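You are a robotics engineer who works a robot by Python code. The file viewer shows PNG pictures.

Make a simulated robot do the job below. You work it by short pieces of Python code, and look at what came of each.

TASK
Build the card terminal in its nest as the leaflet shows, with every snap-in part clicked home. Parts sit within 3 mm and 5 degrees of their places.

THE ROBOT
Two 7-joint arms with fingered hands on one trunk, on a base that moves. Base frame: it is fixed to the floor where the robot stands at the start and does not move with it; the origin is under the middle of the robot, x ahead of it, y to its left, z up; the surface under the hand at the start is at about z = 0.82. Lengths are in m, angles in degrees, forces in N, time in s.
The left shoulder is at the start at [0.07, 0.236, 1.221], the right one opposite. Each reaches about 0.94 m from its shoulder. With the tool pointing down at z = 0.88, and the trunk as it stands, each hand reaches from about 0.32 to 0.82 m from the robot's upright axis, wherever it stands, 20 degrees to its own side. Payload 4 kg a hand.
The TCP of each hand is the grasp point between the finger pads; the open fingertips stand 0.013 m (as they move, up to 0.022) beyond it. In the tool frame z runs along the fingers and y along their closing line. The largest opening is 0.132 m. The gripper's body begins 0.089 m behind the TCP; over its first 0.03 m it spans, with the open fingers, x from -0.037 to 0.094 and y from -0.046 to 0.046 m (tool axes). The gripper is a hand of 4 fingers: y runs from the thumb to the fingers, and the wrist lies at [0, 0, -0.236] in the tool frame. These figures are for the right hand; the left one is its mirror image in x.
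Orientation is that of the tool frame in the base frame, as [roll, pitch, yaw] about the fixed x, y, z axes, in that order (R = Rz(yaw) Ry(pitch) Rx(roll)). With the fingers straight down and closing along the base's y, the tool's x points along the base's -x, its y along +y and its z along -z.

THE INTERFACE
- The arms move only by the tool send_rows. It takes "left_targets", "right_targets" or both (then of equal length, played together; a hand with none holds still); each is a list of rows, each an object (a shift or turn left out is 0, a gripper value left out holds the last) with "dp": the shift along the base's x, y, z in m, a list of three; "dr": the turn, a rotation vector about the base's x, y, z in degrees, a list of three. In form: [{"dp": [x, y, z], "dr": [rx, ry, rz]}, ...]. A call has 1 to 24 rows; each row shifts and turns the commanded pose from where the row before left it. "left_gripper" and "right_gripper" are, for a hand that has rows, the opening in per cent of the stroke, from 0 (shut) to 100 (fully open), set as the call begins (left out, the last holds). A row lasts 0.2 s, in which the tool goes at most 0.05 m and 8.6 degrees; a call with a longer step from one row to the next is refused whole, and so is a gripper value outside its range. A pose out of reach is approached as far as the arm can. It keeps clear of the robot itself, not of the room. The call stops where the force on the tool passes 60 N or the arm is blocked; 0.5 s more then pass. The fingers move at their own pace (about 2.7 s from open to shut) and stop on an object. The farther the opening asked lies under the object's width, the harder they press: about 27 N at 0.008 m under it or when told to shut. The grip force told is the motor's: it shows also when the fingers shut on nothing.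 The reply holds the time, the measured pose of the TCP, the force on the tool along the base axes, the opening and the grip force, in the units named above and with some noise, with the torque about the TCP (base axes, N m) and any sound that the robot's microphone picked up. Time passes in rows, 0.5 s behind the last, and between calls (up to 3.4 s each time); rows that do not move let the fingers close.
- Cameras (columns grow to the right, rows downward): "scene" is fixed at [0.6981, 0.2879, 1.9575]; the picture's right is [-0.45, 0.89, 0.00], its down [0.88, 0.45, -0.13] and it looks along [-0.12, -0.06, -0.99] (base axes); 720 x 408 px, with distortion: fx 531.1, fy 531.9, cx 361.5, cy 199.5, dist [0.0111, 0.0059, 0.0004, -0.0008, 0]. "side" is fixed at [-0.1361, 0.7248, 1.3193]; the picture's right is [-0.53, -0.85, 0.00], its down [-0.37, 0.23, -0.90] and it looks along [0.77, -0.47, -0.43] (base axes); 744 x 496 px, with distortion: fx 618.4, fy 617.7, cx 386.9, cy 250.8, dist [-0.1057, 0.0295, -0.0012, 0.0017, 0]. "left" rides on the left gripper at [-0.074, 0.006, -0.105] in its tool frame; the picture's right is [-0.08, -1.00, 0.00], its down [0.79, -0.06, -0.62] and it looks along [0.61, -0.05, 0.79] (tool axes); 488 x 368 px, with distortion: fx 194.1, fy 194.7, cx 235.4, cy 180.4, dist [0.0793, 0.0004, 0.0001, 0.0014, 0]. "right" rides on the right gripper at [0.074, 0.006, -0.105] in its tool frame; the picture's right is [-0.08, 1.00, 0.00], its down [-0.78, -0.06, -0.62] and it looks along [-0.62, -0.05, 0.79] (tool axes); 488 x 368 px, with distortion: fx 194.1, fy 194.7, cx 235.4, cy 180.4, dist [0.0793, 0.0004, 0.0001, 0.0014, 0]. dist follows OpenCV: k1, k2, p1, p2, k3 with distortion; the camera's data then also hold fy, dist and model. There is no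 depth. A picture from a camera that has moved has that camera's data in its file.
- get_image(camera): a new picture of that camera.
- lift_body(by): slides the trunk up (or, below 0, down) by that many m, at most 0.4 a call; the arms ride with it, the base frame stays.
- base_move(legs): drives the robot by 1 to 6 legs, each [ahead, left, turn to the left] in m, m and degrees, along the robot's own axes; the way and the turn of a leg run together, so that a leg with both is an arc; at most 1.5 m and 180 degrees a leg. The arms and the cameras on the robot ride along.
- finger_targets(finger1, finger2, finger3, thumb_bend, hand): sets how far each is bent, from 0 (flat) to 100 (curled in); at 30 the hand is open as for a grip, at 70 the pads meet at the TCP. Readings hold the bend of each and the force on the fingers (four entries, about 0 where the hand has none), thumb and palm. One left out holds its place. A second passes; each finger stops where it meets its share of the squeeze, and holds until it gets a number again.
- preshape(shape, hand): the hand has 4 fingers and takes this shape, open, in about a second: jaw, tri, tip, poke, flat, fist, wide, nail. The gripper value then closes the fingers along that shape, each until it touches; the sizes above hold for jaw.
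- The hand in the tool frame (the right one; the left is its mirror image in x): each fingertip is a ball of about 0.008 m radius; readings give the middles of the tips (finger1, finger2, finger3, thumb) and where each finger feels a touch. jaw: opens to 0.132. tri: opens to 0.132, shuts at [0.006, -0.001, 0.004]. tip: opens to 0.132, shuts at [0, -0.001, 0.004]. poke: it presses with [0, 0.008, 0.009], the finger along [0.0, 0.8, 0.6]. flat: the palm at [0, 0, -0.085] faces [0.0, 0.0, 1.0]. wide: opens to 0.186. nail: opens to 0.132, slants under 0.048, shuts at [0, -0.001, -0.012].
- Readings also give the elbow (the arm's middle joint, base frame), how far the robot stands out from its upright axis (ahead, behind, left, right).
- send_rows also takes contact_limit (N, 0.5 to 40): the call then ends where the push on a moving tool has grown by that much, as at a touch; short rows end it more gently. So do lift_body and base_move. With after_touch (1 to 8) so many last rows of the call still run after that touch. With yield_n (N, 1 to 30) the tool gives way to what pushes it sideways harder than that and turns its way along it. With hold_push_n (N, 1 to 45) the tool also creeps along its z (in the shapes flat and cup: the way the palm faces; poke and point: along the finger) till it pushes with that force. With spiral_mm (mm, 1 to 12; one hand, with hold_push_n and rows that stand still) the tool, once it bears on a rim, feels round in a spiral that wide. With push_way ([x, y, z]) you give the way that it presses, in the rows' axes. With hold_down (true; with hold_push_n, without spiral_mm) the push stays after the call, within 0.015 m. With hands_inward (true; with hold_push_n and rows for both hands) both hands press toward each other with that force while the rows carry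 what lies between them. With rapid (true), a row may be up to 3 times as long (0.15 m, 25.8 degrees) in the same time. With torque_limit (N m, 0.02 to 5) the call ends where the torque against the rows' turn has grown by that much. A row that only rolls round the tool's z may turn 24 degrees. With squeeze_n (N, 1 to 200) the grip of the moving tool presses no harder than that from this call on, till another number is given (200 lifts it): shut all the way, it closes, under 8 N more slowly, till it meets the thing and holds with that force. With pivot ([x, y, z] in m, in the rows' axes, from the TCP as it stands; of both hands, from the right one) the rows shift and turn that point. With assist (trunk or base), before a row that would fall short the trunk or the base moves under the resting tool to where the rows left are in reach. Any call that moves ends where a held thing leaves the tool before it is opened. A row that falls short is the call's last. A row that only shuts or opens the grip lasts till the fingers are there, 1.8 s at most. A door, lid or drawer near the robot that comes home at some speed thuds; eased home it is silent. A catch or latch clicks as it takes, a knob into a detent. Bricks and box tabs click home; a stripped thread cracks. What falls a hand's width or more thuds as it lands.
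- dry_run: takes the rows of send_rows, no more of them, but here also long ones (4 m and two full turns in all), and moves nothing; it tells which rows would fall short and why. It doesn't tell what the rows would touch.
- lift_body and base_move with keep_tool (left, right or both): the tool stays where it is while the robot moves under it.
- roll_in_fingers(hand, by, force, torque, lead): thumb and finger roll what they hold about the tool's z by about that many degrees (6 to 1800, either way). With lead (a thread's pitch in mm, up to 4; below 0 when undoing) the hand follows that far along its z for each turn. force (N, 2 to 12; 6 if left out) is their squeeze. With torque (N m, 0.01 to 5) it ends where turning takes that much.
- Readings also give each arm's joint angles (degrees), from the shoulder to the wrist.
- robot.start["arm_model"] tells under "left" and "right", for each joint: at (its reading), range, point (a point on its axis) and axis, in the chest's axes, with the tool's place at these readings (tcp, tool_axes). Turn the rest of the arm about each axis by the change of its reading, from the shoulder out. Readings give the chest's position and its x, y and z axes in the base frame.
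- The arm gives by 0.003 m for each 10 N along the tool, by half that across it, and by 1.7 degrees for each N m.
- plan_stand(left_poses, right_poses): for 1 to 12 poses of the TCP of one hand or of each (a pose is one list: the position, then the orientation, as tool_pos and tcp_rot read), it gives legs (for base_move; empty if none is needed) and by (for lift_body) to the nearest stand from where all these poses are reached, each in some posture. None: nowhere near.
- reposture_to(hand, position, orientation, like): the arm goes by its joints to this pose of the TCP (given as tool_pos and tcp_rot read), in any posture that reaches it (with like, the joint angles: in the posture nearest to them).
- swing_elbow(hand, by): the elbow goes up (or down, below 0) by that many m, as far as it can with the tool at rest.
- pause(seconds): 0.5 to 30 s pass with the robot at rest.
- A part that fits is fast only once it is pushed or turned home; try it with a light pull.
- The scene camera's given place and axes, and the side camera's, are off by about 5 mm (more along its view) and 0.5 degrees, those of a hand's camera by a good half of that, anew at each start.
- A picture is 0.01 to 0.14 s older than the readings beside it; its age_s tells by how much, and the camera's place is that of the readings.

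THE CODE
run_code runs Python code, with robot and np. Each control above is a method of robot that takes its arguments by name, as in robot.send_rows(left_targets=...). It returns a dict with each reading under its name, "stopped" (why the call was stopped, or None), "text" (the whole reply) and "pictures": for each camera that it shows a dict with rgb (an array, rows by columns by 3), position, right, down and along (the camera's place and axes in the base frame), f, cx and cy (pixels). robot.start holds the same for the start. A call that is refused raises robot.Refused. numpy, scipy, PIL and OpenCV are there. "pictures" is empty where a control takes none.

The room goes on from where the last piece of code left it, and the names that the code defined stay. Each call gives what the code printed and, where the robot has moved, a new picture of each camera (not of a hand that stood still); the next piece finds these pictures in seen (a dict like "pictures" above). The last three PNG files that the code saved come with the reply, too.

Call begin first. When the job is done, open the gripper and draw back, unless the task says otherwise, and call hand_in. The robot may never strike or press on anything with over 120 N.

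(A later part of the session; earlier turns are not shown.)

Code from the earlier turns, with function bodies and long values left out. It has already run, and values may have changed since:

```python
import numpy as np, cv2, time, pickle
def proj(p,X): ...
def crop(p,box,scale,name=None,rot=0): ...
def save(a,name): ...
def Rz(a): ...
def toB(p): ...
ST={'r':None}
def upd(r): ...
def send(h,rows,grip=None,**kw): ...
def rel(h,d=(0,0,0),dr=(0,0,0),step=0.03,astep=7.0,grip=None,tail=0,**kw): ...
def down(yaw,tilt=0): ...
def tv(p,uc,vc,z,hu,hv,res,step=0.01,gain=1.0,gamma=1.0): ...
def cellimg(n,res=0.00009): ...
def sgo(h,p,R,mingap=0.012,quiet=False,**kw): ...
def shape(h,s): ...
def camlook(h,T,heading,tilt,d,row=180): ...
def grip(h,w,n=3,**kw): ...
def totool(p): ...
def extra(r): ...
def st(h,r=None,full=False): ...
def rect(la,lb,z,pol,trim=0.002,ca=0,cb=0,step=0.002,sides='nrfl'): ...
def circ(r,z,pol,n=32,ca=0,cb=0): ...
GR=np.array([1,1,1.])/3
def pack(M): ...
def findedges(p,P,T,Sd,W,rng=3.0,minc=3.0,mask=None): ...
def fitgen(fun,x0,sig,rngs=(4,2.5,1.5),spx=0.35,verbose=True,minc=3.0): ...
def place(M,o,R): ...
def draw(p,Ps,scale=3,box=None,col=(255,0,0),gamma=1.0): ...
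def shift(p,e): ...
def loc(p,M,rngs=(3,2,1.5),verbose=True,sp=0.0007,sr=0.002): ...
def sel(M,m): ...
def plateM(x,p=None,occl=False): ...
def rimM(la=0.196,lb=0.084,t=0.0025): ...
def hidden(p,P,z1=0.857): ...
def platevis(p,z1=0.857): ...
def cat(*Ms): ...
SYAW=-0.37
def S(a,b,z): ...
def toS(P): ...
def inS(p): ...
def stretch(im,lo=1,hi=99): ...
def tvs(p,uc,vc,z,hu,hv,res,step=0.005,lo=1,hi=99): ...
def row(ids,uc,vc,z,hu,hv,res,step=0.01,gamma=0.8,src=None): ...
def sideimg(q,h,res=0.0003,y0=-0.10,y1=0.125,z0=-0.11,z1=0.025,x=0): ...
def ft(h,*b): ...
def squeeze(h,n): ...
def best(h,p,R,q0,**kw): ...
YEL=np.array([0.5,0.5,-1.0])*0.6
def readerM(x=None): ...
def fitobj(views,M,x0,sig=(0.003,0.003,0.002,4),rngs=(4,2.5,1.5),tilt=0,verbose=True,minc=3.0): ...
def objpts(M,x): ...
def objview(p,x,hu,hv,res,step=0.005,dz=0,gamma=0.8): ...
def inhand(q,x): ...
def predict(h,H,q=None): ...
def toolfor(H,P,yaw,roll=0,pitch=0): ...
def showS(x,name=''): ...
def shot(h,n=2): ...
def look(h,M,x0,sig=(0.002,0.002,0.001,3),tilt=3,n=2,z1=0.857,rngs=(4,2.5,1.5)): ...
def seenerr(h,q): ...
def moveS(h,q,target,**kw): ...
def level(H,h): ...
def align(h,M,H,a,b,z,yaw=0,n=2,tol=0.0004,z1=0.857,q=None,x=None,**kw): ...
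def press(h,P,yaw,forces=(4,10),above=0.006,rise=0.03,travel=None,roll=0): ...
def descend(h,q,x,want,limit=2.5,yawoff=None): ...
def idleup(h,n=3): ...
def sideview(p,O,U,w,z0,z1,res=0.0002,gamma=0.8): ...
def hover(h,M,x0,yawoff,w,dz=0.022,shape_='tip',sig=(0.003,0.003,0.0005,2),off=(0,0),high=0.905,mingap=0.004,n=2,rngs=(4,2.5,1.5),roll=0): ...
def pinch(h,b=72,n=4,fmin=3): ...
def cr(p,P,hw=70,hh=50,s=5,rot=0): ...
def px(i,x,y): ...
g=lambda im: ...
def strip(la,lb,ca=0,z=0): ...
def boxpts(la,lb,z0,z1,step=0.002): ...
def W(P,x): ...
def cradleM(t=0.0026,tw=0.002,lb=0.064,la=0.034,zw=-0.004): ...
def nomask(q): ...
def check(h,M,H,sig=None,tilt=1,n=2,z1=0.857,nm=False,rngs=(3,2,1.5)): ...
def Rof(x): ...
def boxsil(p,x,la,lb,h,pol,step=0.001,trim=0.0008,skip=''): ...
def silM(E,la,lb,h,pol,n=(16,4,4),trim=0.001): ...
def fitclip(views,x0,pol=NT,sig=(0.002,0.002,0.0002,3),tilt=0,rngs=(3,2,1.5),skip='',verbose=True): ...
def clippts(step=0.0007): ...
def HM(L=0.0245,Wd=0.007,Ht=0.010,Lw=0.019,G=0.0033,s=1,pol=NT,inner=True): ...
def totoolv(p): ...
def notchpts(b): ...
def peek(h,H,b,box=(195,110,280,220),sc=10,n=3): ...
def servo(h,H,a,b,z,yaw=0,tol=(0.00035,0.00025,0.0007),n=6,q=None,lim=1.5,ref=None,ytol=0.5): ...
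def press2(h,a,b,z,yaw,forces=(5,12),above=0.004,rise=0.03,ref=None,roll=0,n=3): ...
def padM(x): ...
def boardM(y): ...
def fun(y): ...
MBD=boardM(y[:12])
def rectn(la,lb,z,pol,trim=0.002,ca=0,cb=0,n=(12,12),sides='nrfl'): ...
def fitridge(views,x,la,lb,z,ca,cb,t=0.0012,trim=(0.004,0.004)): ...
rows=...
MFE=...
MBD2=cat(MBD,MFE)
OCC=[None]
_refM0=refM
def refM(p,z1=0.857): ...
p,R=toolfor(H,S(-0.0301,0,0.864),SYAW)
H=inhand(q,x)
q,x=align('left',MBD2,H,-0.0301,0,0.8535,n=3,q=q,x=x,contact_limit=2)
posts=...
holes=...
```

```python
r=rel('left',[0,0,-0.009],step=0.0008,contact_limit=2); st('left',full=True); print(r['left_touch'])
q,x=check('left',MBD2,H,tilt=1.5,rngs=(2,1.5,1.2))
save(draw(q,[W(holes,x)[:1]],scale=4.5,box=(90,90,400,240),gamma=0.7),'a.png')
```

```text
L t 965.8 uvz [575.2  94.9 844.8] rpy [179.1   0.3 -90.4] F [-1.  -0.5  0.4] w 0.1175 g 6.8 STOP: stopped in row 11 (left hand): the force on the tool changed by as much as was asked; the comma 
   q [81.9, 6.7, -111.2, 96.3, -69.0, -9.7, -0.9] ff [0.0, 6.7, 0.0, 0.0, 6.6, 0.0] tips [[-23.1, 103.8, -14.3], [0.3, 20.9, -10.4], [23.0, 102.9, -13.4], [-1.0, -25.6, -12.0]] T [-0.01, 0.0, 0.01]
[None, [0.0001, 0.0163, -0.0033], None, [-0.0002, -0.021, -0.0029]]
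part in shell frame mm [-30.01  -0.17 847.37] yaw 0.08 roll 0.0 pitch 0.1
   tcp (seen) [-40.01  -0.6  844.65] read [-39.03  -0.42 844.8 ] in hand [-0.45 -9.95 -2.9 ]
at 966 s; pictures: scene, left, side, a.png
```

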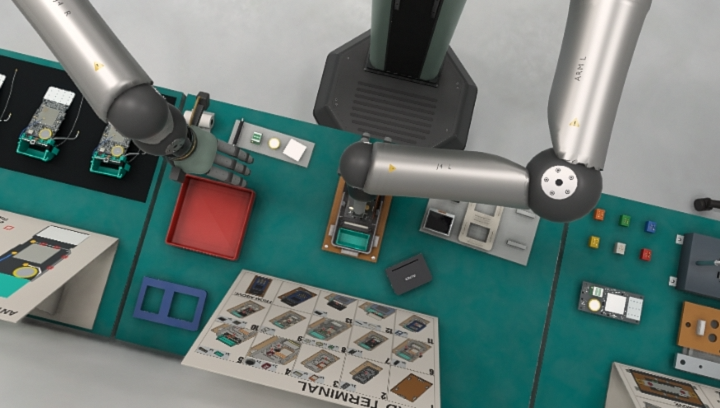

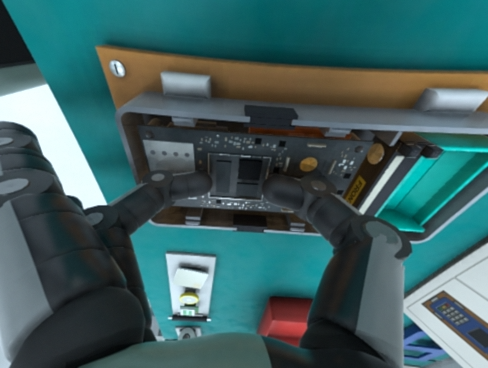

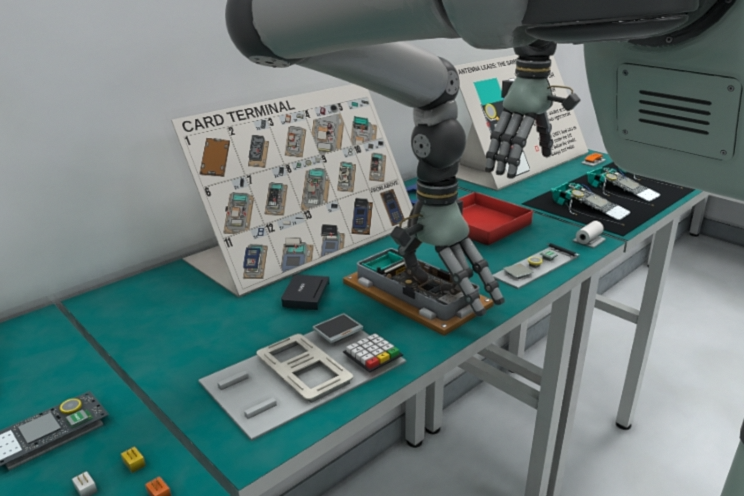

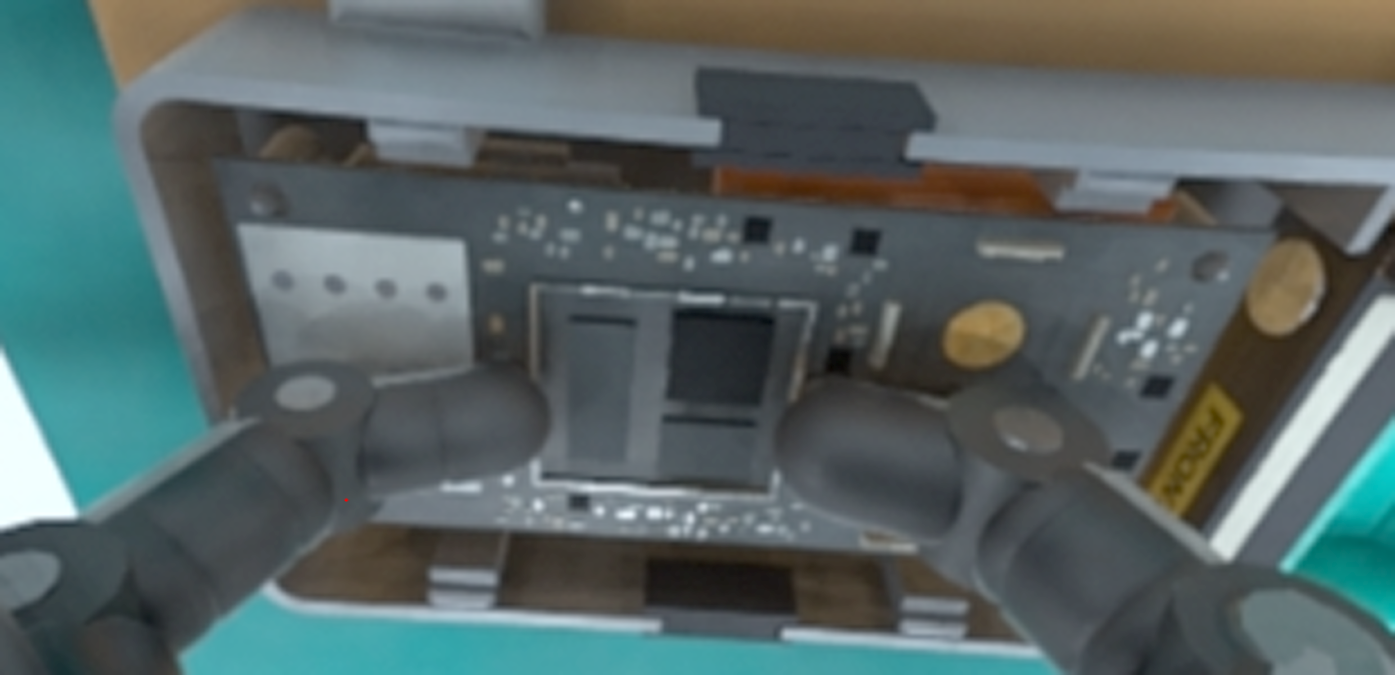

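```python
r=rel('left',[0,0,-0.006],step=0.0008,contact_limit=8); st('left',full=True)
q,x=check('left',MBD2,H,tilt=1.5,rngs=(2,1.5,1.2))
rel('left',[0,0,0.0008],step=0.001); st('left')
grip('left',0.040,n=4); st('left',full=True); squeeze('left',200); OCC[0]=None
rel('left',[0,0,0.03],step=0.005)
q,x=look('left',MBD2,x,tilt=2,rngs=(2,1.5,1.2))
save(tv(inS(q),-0.03,0,0.847,0.072,0.045,0.00016,gamma=0.8),'a.png')
```

```text
L t 967.9 uvz [574.9  94.6 844.3] rpy [179.1   0.3 -90.4] F [0.1 0.3 1.1] w 0.117 g 5.7 STOP: stopped in row 8 (left hand): the force on the tool changed by as much as was asked; the comman 
   q [81.8, 6.6, -111.2, 96.3, -69.0, -9.8, -1.0] ff [0.1, 5.7, 0.0, 0.0, 6.2, 0.0] tips [[-23.2, 103.9, -13.0], [0.5, 21.1, -11.3], [23.0, 102.9, -13.4], [-0.3, -26.2, -12.5]] T [0.04, 0.0, 0.0]
part in shell frame mm [-30.3   -0.13 847.15] yaw -0.04 roll -0.0 pitch 0.3
   tcp (seen) [-40.08  -0.46 844.05] read [-39.32  -0.77 844.3 ] in hand [-0.36 -9.72 -3.26]
L t 968.6 uvz [573.9  93.7 843. ] rpy [179.    0.3 -90.4] F [-0.4 -0.7  0. ] w 0.114 g 5.3  
L t 970.3 uvz [574.9  94.2 844.3] rpy [179.    0.3 -90.4] F [-0.9 -0.5 -0.8] w 0.0398 g 0.1  
   q [81.8, 6.7, -111.2, 96.3, -69.0, -9.7, -1.0] ff [0.0, 0.0, 0.0, 0.0, 0.1, 0.0] tips [[-22.8, 103.2, -12.2], [0.7, 27.9, -10.1], [23.0, 102.9, -13.4], [0.5, -30.6, -12.8]] T [-0.03, -0.02, 0.01]
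part in shell frame mm [-30.17   0.42 847.48] yaw 0.00 roll -0.1 pitch 0.2
   tcp (seen) [-38.88  -0.03 874.21] read [-38.11  -1.76 874.5 ]
at 972 s; pictures: scene, left, side, a.png
```

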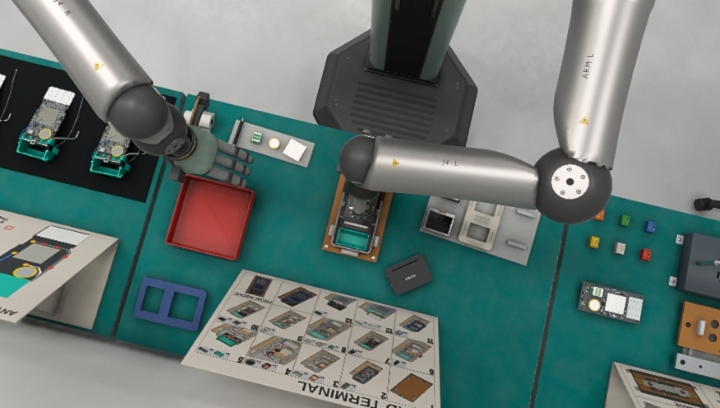

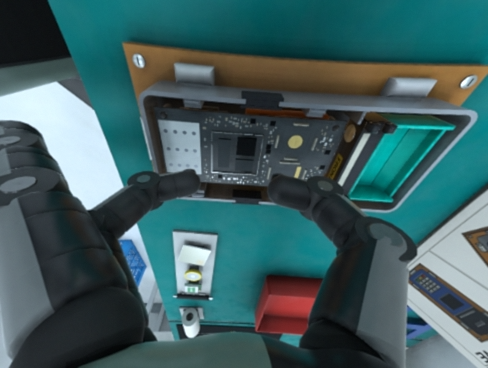

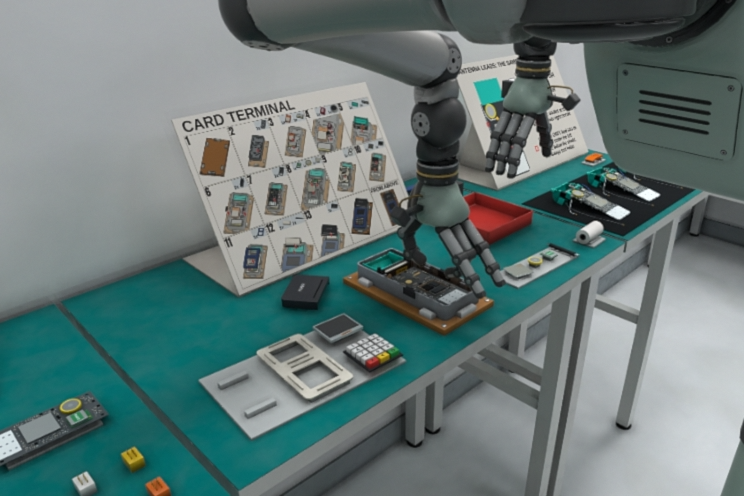

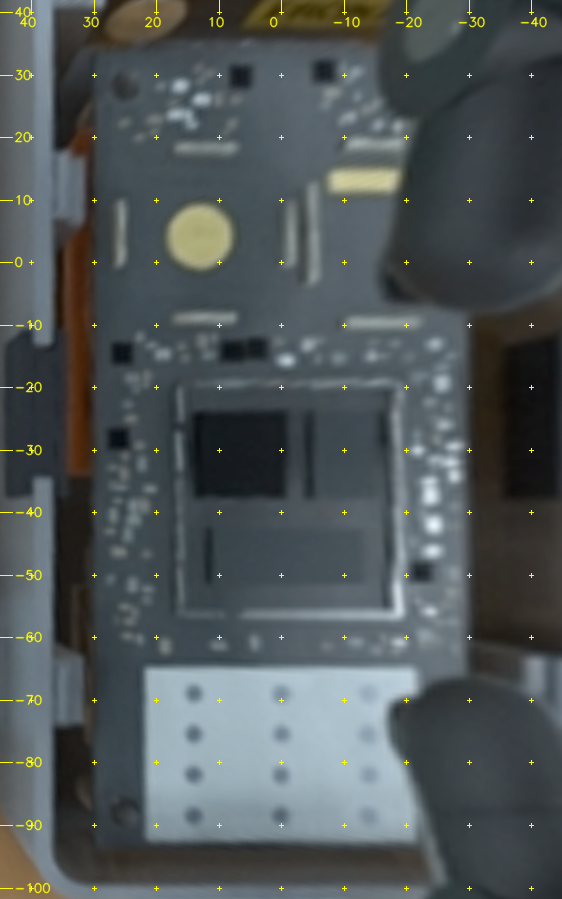

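```python
rel('left',[0,0,0.025]); shape('left','poke'); upd(robot.pause(seconds=0.6))
press2('left',-0.031,0,0.8485,-90,forces=(10,20),above=0.003)
rel('left',[0,-0.035,0])
q,x=look('left',MBD2,x,tilt=2,rngs=(2,1.5,1.2))
save(tv(inS(q),-0.03,0,0.847,0.072,0.045,0.00016,gamma=0.8),'a.png')
```

```text
over, err [ 0.4  0.2 -0.5]
L t 979.1 uvz [583.1  94.7 862.4] rpy [180.    0.  -89.9] F [-0.1  1.   4. ] w 0.0 g 0.1 STOP: stopped in row 9 (left hand): the force on the tool changed by as much as was asked; the comman 
L t 982.0 uvz [586.2  93.  864.5] rpy [-179.9   -0.1  -89.8] F [-3.3  0.2 10.2] w 0.0 g 0.1 STOP: stopped in row 12 (left hand): the force on the tool changed by as much as was asked; the comma 
   thumb low point (seen) [-28.5  -0.7 850.7] touch [None, None, None, [-0.0019, 0.0023, 0.0152]] heard []
part in shell frame mm [-29.9    0.17 847.53] yaw 0.09 roll -0.1 pitch 0.1
   tcp (seen) [-28.99 -35.49 891.19] read [-28.54 -36.49 891.4 ]
at 984 s; pictures: scene, left, side, a.png
```

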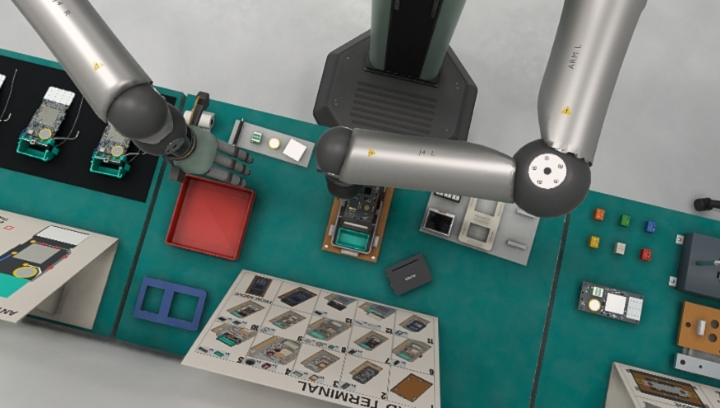

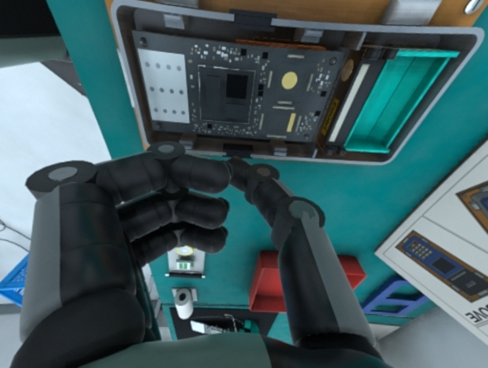

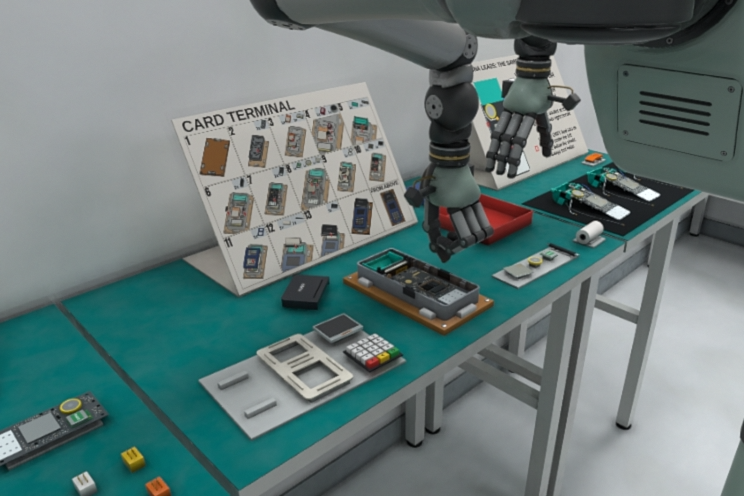

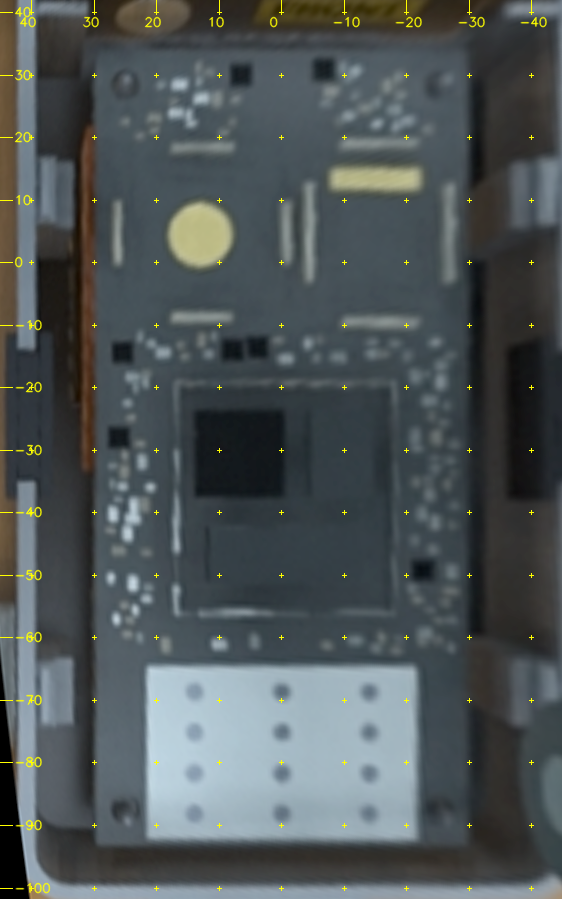

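```python
rel('left',[0,0,0.02]); shape('left','jaw'); ft('left',0,0,0,0)
sgo('right',[0.66,-0.33,0.99],down(180),astep=8,quiet=True)
RV=[]
for p,yaw in [([0.53,-0.06,0.90],-90),([0.53,-0.105,0.875],-90),([0.53,-0.15,0.872],-90),([0.545,-0.125,0.88],-30),([0.545,-0.12,0.875],0),([0.50,-0.12,0.875],0)]:
    try: sgo('left',p,down(yaw),astep=8,step=0.02); RV.append(shot('left',3))
    except RuntimeError as e: print(e)
save(np.vstack([tv(p,0.528,-0.13,0.836,0.037,0.085,0.00014,gamma=0.9) for p in RV[1:5:3]]),'a.png')
```

```text
L t 990.6 uvz [530.9 -60.5 900.9] rpy [-179.9   -0.1  -89.8] F [ 1.  -0.3  0.3] w 0.1842 g 0.1  
left hand would fall short: row 2 (row 2: joint 2, 5 at its end (1 is at the shoulder); short by 0.003 m and 0.0 degrees; the last pose is in reach with the trunk moved by -0.05 m; with assist the robot looks for a place from which the rows are in reach)
left fingertips at the last pose, as now bent (base frame): [[0.432, 0.019, 0.888], [0.438, -0.003, 0.888], [0.442, -0.026, 0.889], [0.63, 0.042, 0.883]]
left hand would fall short: row 2 (row 2: joint 2, 5 at its end (1 is at the shoulder); short by 0.048 m and 0.0 degrees; no clear posture reaches the last pose from here; it does with the base -0.071 m ahead and -0.071 to the left; it does with the tool turned by [-8.0, -13.0, 0.0] degrees about the base axes; with assist the robot looks for a place from which the rows are in reach)
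left fingertips at the last pose, as now bent (base frame): [[0.442, -0.025, 0.885], [0.448, -0.047, 0.885], [0.452, -0.069, 0.886], [0.64, -0.002, 0.88]]
left hand would fall short: row 6, 7, 8 (row 6: joint 2, 5 at its end (1 is at the shoulder); short by 0.004 m and 3.0 degrees; no clear posture reaches the last pose from here; it does with the base -0.071 m ahead and -0.071 to the left; it does with the tool turned by [-4.0, -14.0, 0.0] degrees about the base axes; with assist the robot looks for a place from which the rows are in reach)
left fingertips at the last pose, as now bent (base frame): [[0.505, -0.088, 0.893], [0.528, -0.094, 0.893], [0.549, -0.102, 0.894], [0.585, 0.095, 0.888]]
left hand would fall short: row 9, 10, 11 (row 9: the arm would meet the robot's body; short by 0.006 m and 8.0 degrees; no clear posture reaches the last pose from here; it does with the base -0.071 m ahead and -0.071 to the left; it does with the tool turned by [-8.0, -13.0, 0.0] degrees about the base axes; with assist the robot looks for a place from which the rows are in reach)
left fingertips at the last pose, as now bent (base frame): [[0.557, -0.098, 0.887], [0.58, -0.092, 0.888], [0.602, -0.087, 0.889], [0.535, 0.1, 0.883]]
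left hand would fall short: row 9, 10, 11 (row 9: the arm would meet the robot's body; short by 0.006 m and 8.0 degrees; no clear posture reaches the last pose from here; it does with the base -0.071 m ahead and -0.071 to the left; it does with the tool turned by [-8.0, -13.0, 0.0] degrees about the base axes; with assist the robot looks for a place from which the rows are in reach)
left fingertips at the last pose, as now bent (base frame): [[0.513, -0.108, 0.887], [0.536, -0.101, 0.888], [0.558, -0.097, 0.889], [0.491, 0.091, 0.883]]
Traceback (most recent call last):
  File "code155", line 7, in <module>
    save(np.vstack([tv(p,0.528,-0.13,0.836,0.037,0.085,0.00014,gamma=0.9) for p in RV[1:5:3]]),'a.png')
         ~~~~~~~~~^^^^^^^^^^^^^^^^^^^^^^^^^^^^^^^^^^^^^^^^^^^^^^^^^^^^^^^^^^^^^^^^^^^^^^^^^^^^
ValueError: need at least one array to concatenate
at 991 s; pictures: scene, right, left, side
```

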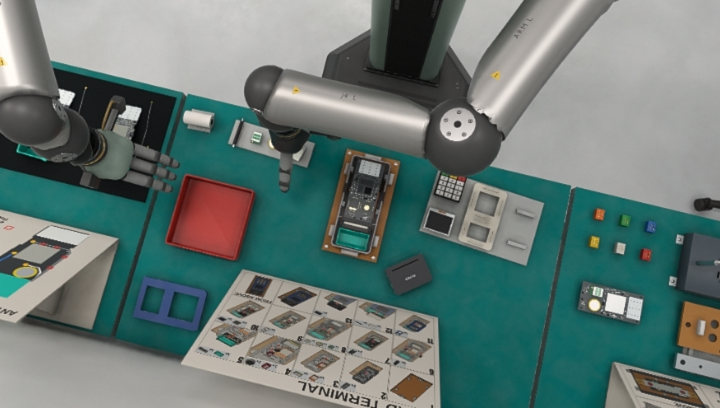

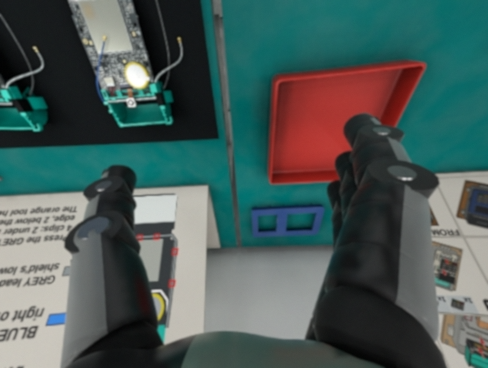

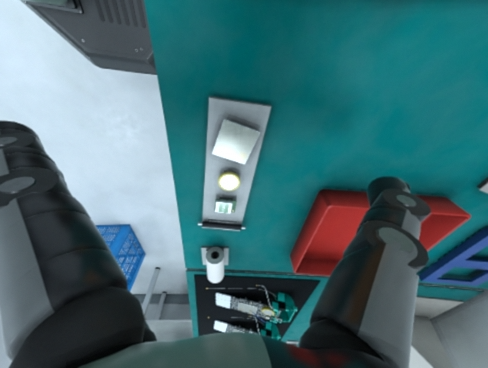

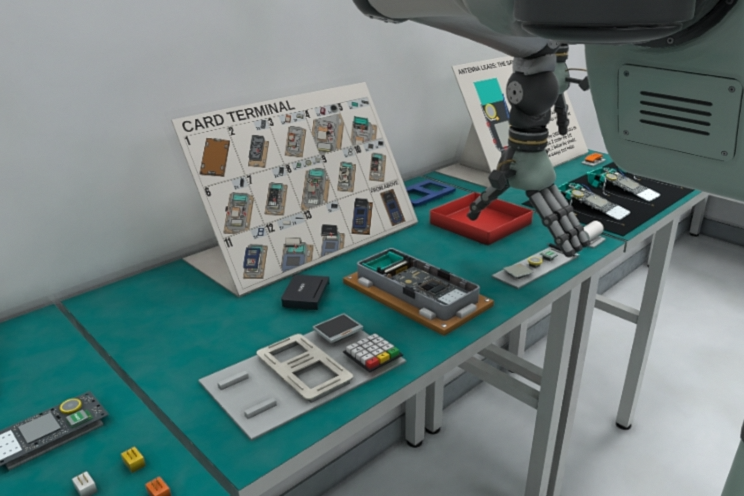

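```python
sgo('left',[0.58,0.06,0.93],down(-90),quiet=True)
r=upd(robot.base_move(legs=[[-0.045,-0.13,0]])); print(r['stopped'],extra(r),toB([*r['robot x, y, heading'][:2],0]),r['robot x, y, heading'][2]); st('left'); st('right')
for p,yaw in [([0.53,-0.105,0.885],-90),([0.53,-0.15,0.872],-90),([0.545,-0.125,0.88],-30),([0.545,-0.12,0.875],0),([0.50,-0.12,0.875],0)]:
    try: sgo('left',p,down(yaw),astep=8,step=0.02); RV.append(shot('left',3))
    except RuntimeError as e: print(str(e)[:200])
save(np.vstack([tv(p,0.528,-0.13,0.836,0.037,0.085,0.00014,gamma=0.9) for p in (RV[2],RV[4])]),'a.png')
```

```text
None [] [ 0.1141 -0.0186  0.    ] 13.0
L t 994.3 uvz [535.  -69.7 930.4] rpy [180.    0.1 -90.3] F [ 0.  -0.3 -0.2] w 0.1842 g 0.1  
R t 994.3 uvz [ 617.2 -460.6  988.8] rpy [-180.     0.2 -179.9] F [-0.   0.7  0.4] w 0.1317 g 0.0  
L t 995.3 uvz [ 528.8 -105.8  884.2] rpy [179.9   0.2 -90.3] F [-0.4 -0.4 -0.3] w 0.1842 g 0.0  
L t 996.4 uvz [ 530.7 -149.   871.1] rpy [180.   -0.5 -89.9] F [ 0.4 -0.1 -0.2] w 0.1842 g 0.1  
L t 998.6 uvz [ 546.3 -125.3  881.3] rpy [-179.8    0.2  -29.4] F [-1.  -0.5  0. ] w 0.1842 g 0.1  
L t 1000.0 uvz [ 545.7 -119.6  876.1] rpy [-179.8    0.2   -0.3] F [0.2 0.1 0.6] w 0.1842 g 0.1  
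L t 1001.3 uvz [ 498.6 -121.6  874.4] rpy [179.7  -0.3  -0.3] F [1.  0.5 0.3] w 0.1842 g 0.0
at 1001 s; pictures: scene, right, left, side, a.png
```

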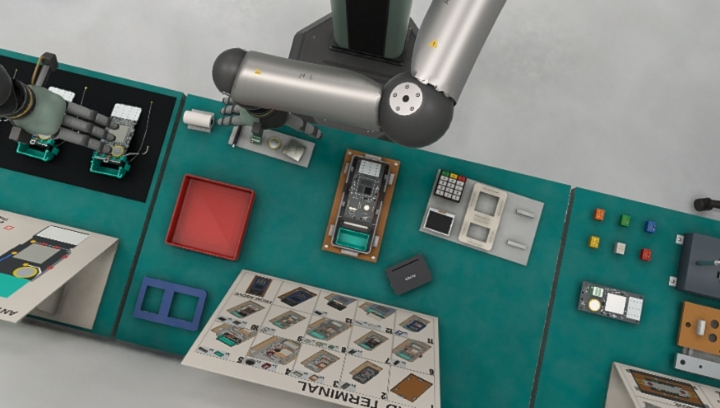

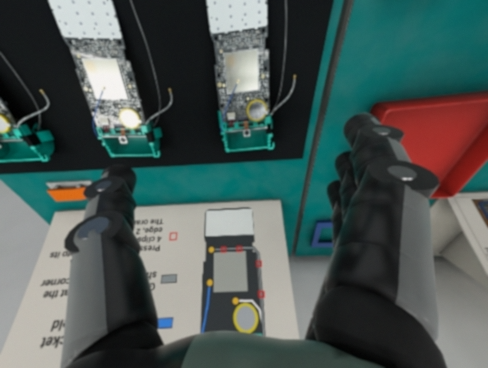

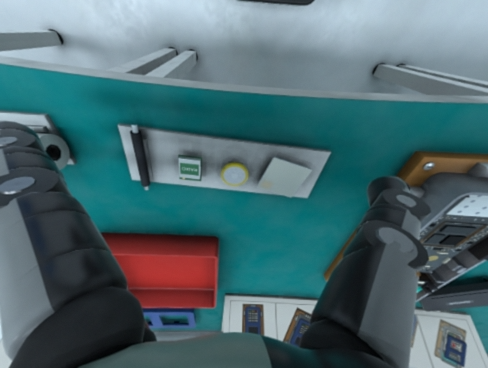

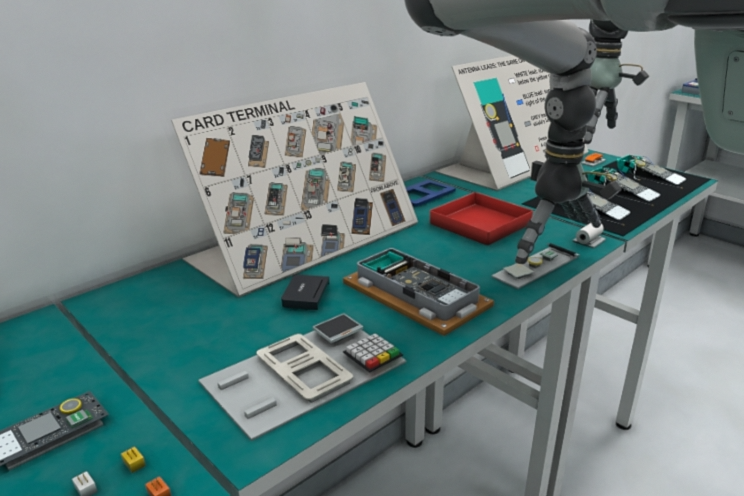

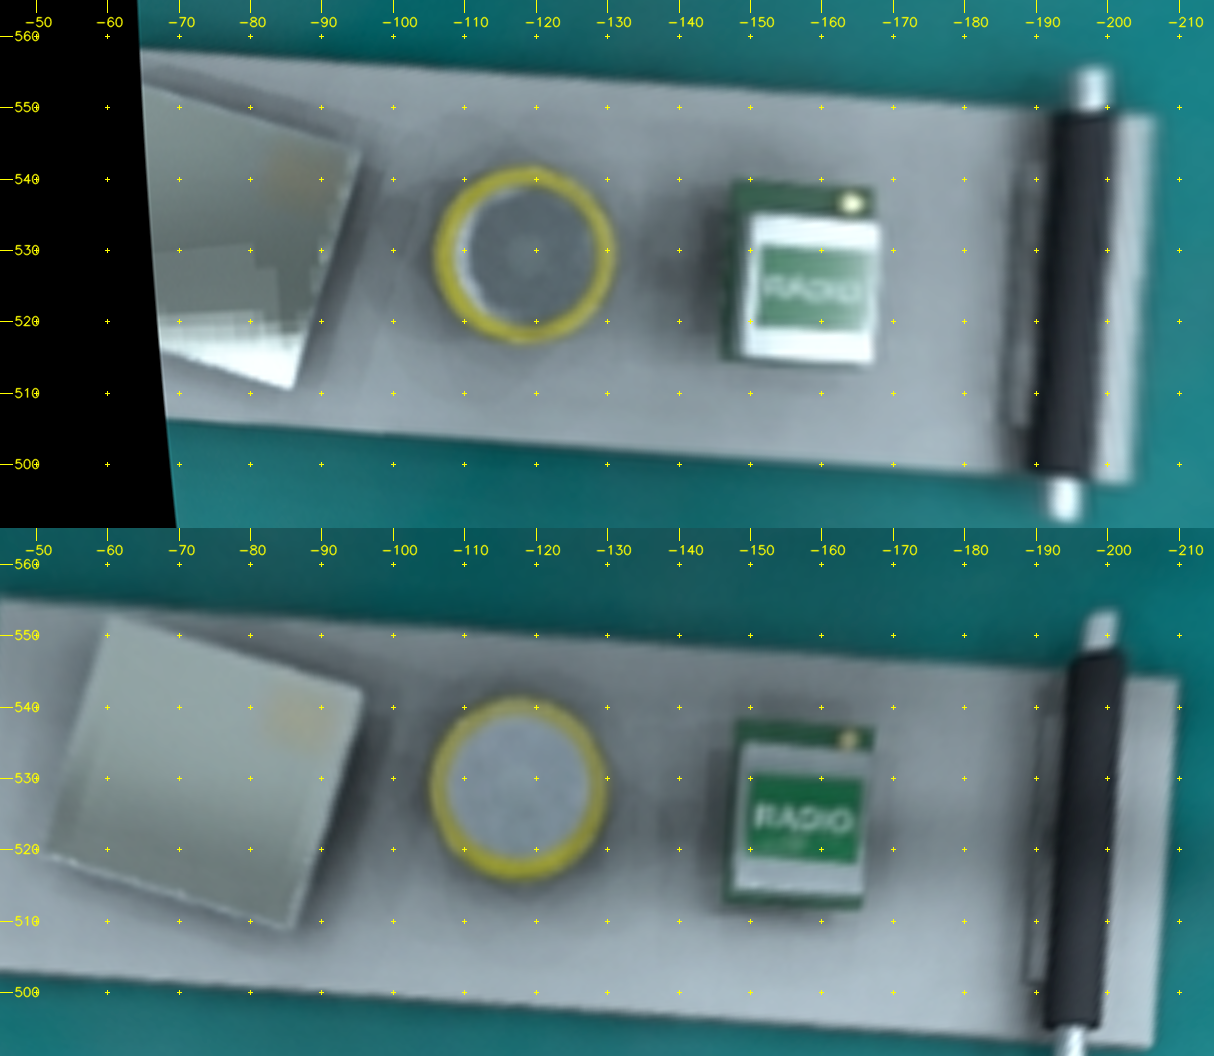

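```python
sgo('left',[0.51,-0.11,0.90],down(0),quiet=True)
p,R=camlook('left',[0.528,-0.115,0.832],0,35,0.165,row=125)
tips=p+np.array(ST['r']['left_fingertips'])@R.T; print(p.round(3),tips[:,2].round(3),(p+R@[-0.074,0.006,-0.105]).round(3))
try:
    sgo('left',p,R,astep=6,step=0.015); q=shot('left',4); RV.append(q); save(g(cr(q,[0.528,-0.125,0.83],110,35,6)),'a.png')
    sgo('left',[0.51,-0.11,0.90],down(0),astep=6,quiet=True)
except RuntimeError as e: print(str(e)[:300])
save(cellimg(9),'b.png'); save(crop(cellimg(8),(150,30,950,830),1.4),'c.png')
```

```text
[ 0.509 -0.114  0.877] [0.874 0.887 0.901 0.884] [ 0.388 -0.12   0.92 ]
L t 1003.6 uvz [ 508.9 -115.2  877. ] rpy [-179.9  -34.8    0. ] F [ 0.9 -0.2  0.2] w 0.1842 g 0.0  
(np.int64(111), np.int64(91), np.int64(331), np.int64(161))
at 1005 s; pictures: scene, left, side, a.png, b.png, c.png
```

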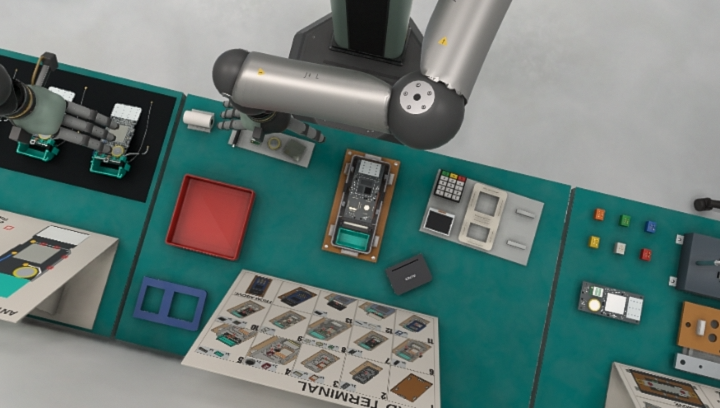

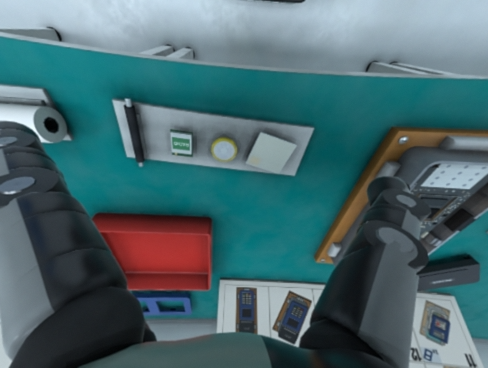

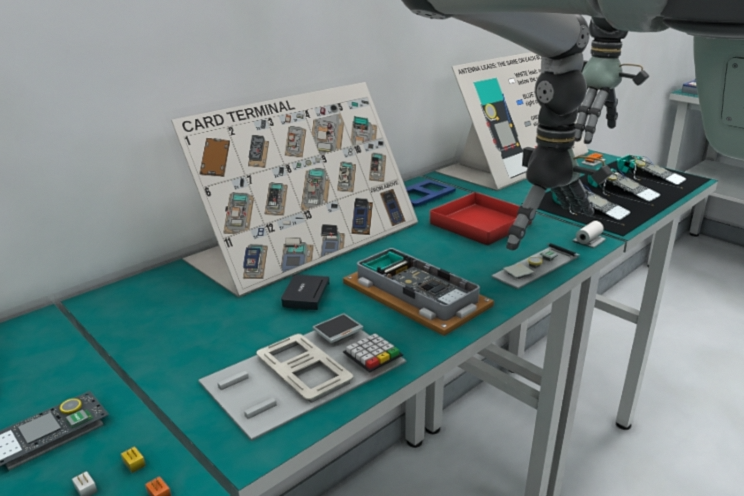

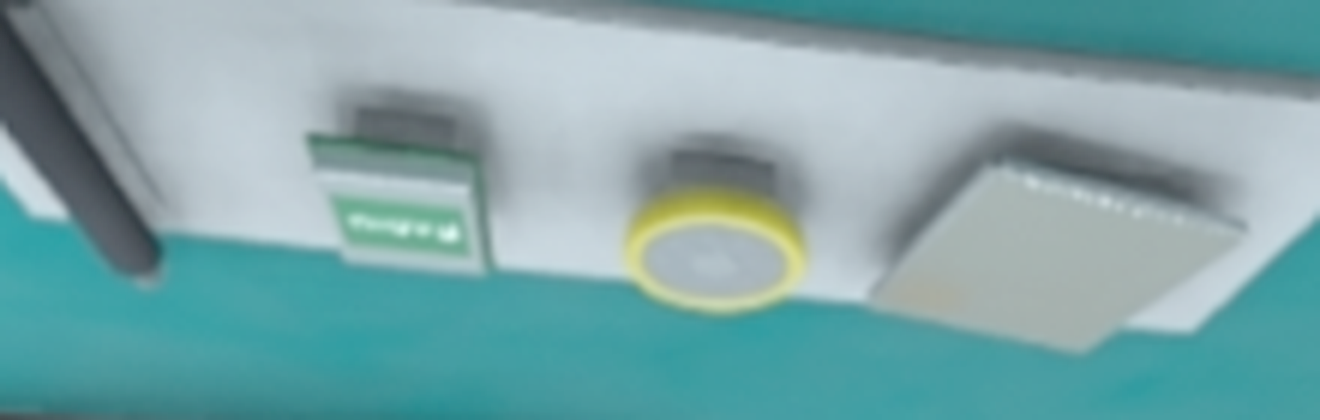

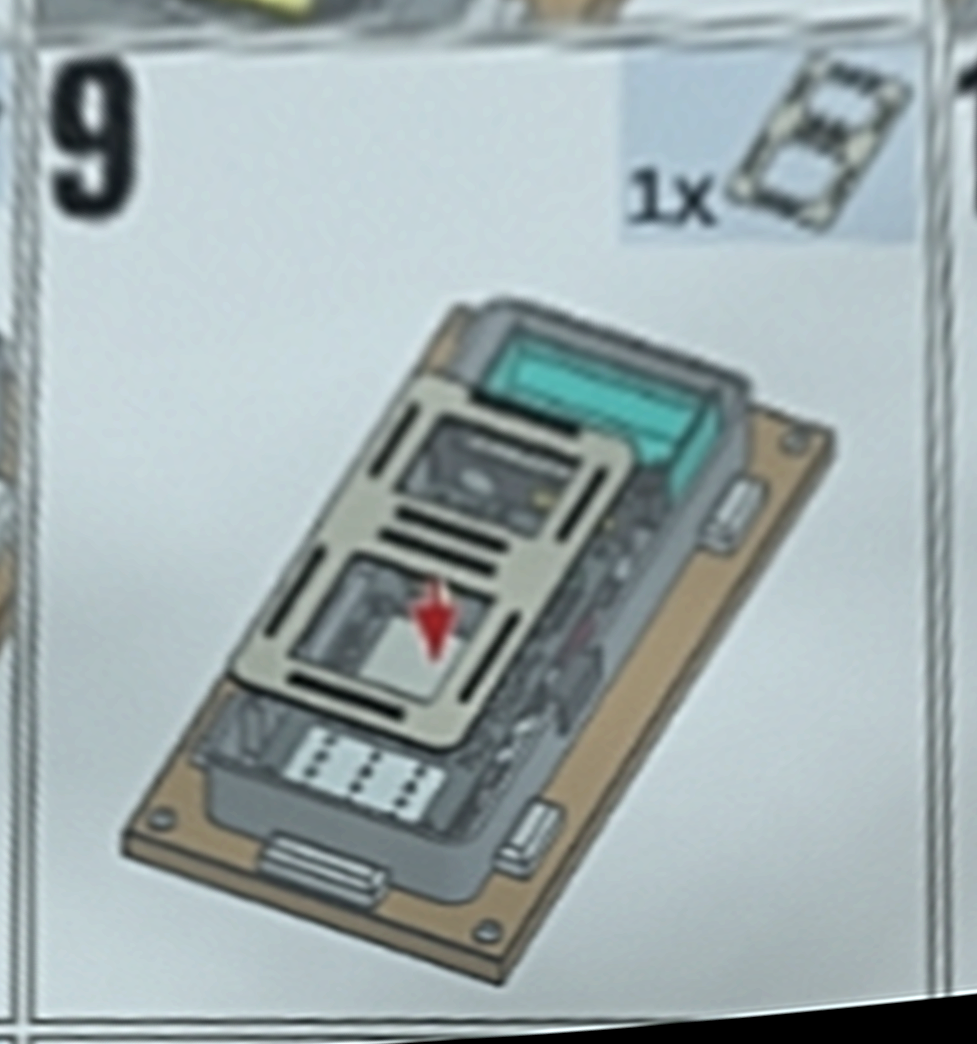

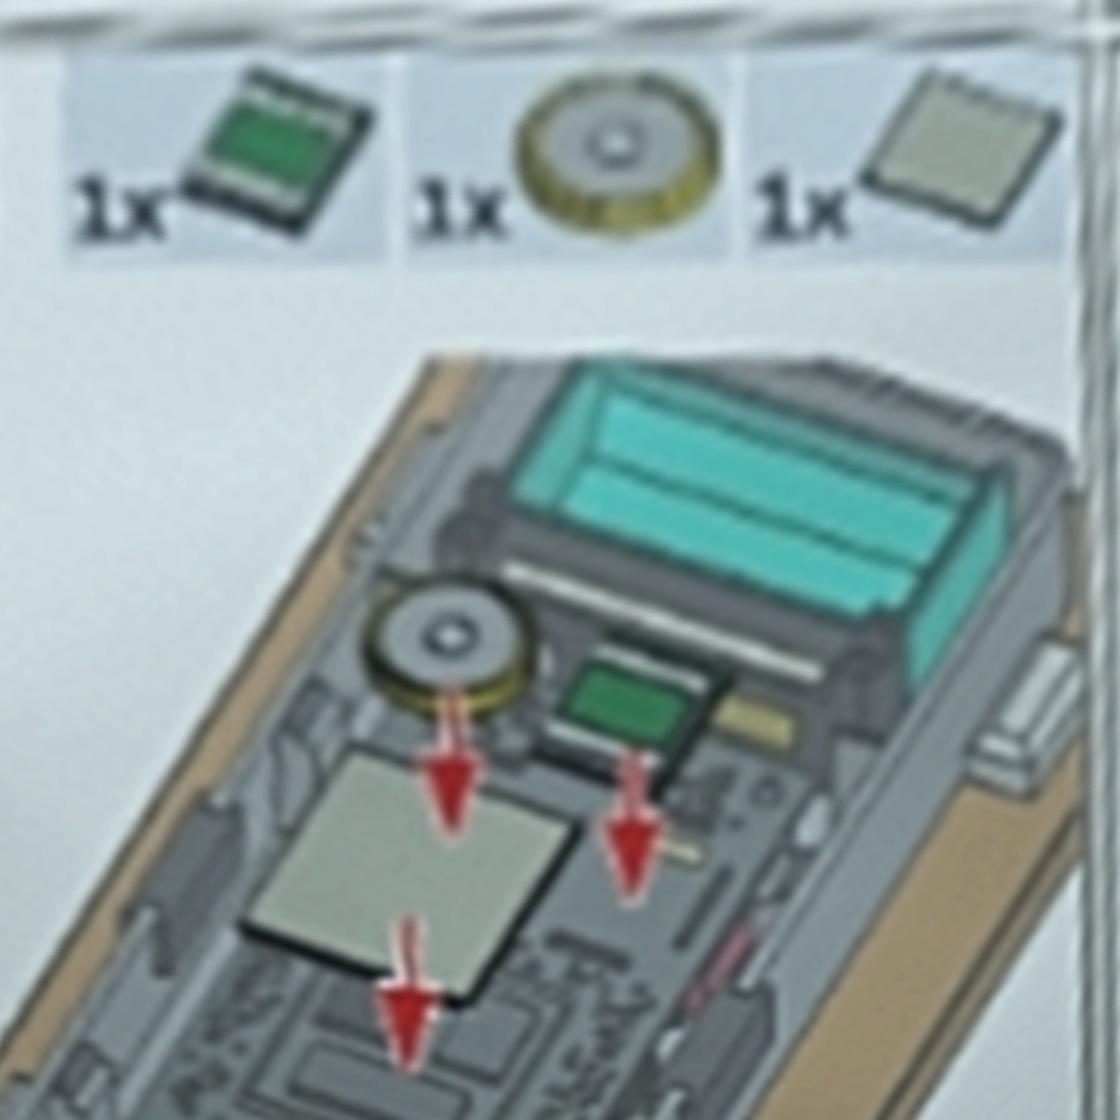

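```python
def multifit(views,Mf,x0,par,psig,sp=0.0005,zs=0.003,rngs=(3,2,1.5),ys=3):
    n=len(views); k=len(par)
    def fun(y):
        M=Mf(y[4:4+k]); return [(p,)+place(M,y[:3]+y[4+k+3*i:7+k+3*i],Rz(y[3])) for i,p in enumerate(views)]
    y,sd=fitgen(fun,list(x0)+list(par)+[0]*(3*n),[0.003,0.003,zs,ys]+list(psig)+[sp]*(3*n),rngs=rngs)
    print('  pose',(y[:3]*1000).round(2),round(y[3],2),'par',(y[4:4+k]*1000).round(2),'sd',(sd[4:4+k]*1000).round(2),'zsd %.2f'%(sd[2]*1000))
    return y[:4],y[4:4+k],[shift(p,np.r_[-y[4+k+3*i:7+k+3*i],0,0,0]) for i,p in enumerate(views)]
GRN=np.array([-1,1,0.])*0.8
vs=[RV[i] for i in (0,1,3,4,5,6)]
xS,pS,vS=multifit(vs,lambda a:pack(rectn(a[0],a[1],0,None,trim=0.003)),[0.5315,-0.0735,0.836,-16.5],[0.0355,0.0365],[0.002,0.002])
vs=RV[0:7]
xCo,pC,vC=multifit(vs,lambda a:pack(circ(a[0],0,-YEL,32)),[0.529,-0.118,0.837,0],[0.0098],[0.001],ys=1e-3)
xR,pR,vR=multifit(RV[1:7],lambda a:pack(rectn(a[0],a[1],0,GRN,trim=0.001,n=(8,10))),[0.525,-0.158,0.837,-3],[0.012,0.0155],[0.001,0.001])
save(np.hstack([objview(p,np.r_[xS,0,0],0.024,0.024,0.00014) for p in (vS[1],vS[2],vS[3],vS[5])]),'a.png')
save(np.vstack([np.hstack([objview(p,np.r_[xR,0,0],0.018,0.016,0.0001) for p in (vR[1],vR[2],vR[3],vR[5])]),np.hstack([objview(p,np.r_[xCo,0,0],0.018,0.016,0.0001) for p in (vC[2],vC[3],vC[4],vC[6])])]),'b.png')
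a=[sideview(vS[5],xS[:3]+Rz(xS[3])@[-pS[0]/2,0.025,0],Rz(xS[3])@[0,-1,0],0.05,0.818,0.842,res=0.0001),sideview(vC[6],xCo[:3]+[-0.012,0.02,0],[0,-1,0],0.04,0.818,0.842,res=0.0001),sideview(vR[5],xR[:3]+Rz(xR[3])@[-0.011,0.02,0],Rz(xR[3])@[0,-1,0],0.04,0.818,0.842,res=0.0001)]
save(np.hstack([i[:239] for i in a]),'c.png')
```

```text
fit n 275 inl 0.88 med 0.11
  pose [532.15 -72.65 832.65] -16.57 par [36.3  38.39] sd [0.17 0.17] zsd 0.45
  fit n 222 inl 1.00 med 0.11
  pose [ 528.9  -118.21  836.09] -0.0 par [9.88] sd [0.05] zsd 0.44
  fit n 209 inl 0.92 med 0.13
  pose [ 524.26 -158.03  836.72] -3.56 par [11.53 15.93] sd [0.18 0.2 ] zsd 0.53
at 1005 s; pictures: a.png, b.png, c.png
```

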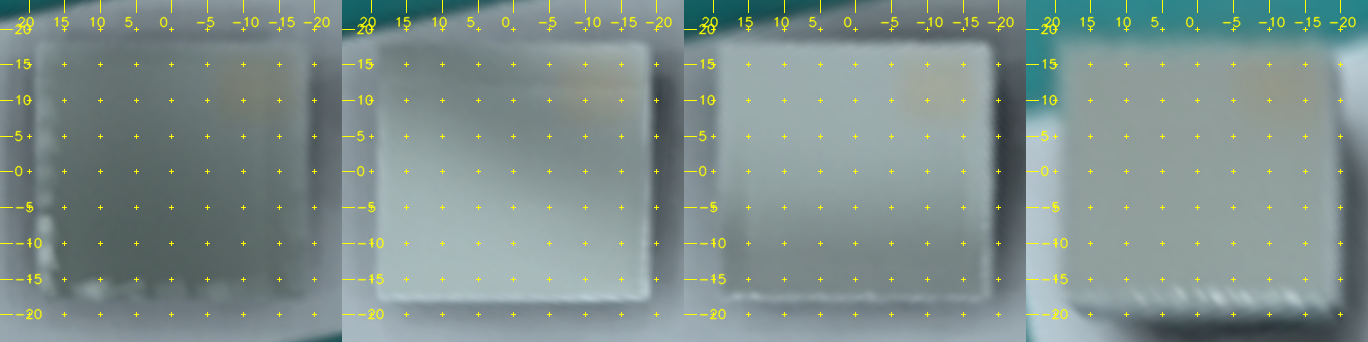

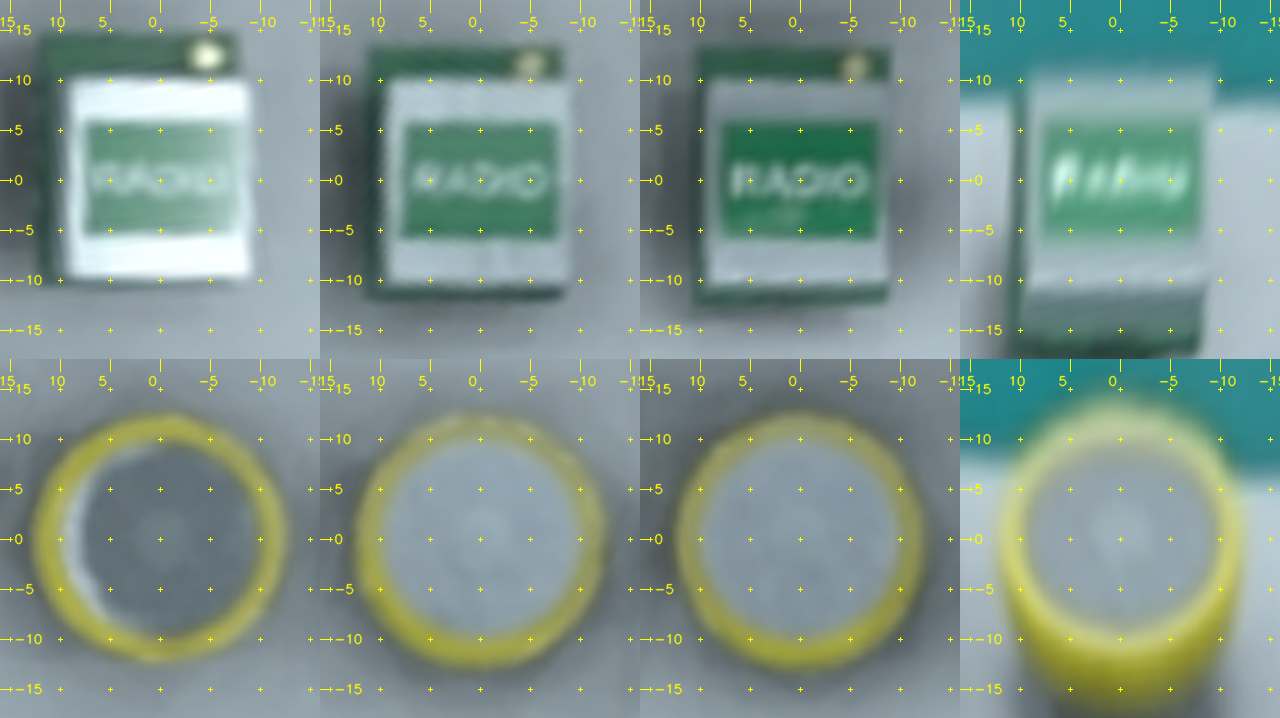

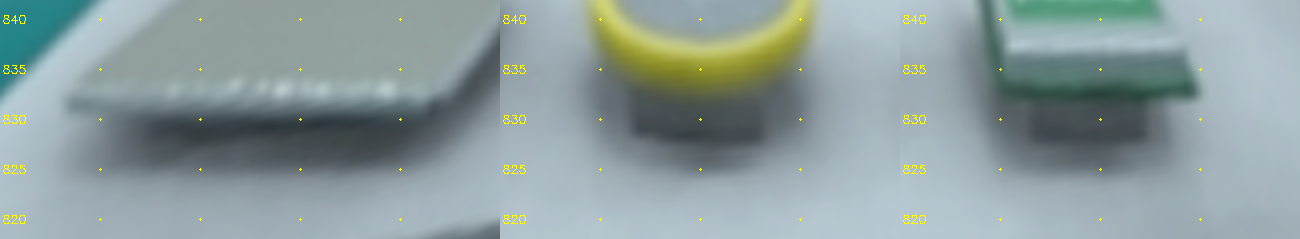

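```python
q=shot('right',6)
im=tv(q,0.60,-0.48,0.835,0.09,0.15,0.00025,step=0.02)
hsv=cv2.cvtColor(im,cv2.COLOR_RGB2HSV).astype(float); hsv[...,1]=np.clip(hsv[...,1]*2,0,255); save(cv2.cvtColor(hsv.astype(np.uint8),cv2.COLOR_HSV2RGB),'a.png')
im=cellimg(8); hsv=cv2.cvtColor(im,cv2.COLOR_RGB2HSV).astype(float); hsv[...,1]=np.clip(hsv[...,1]*3,0,255); save(cv2.cvtColor(hsv.astype(np.uint8),cv2.COLOR_HSV2RGB)[30:830,250:950],'b.png')
```

```text
at 1005 s; pictures: a.png, b.png
```

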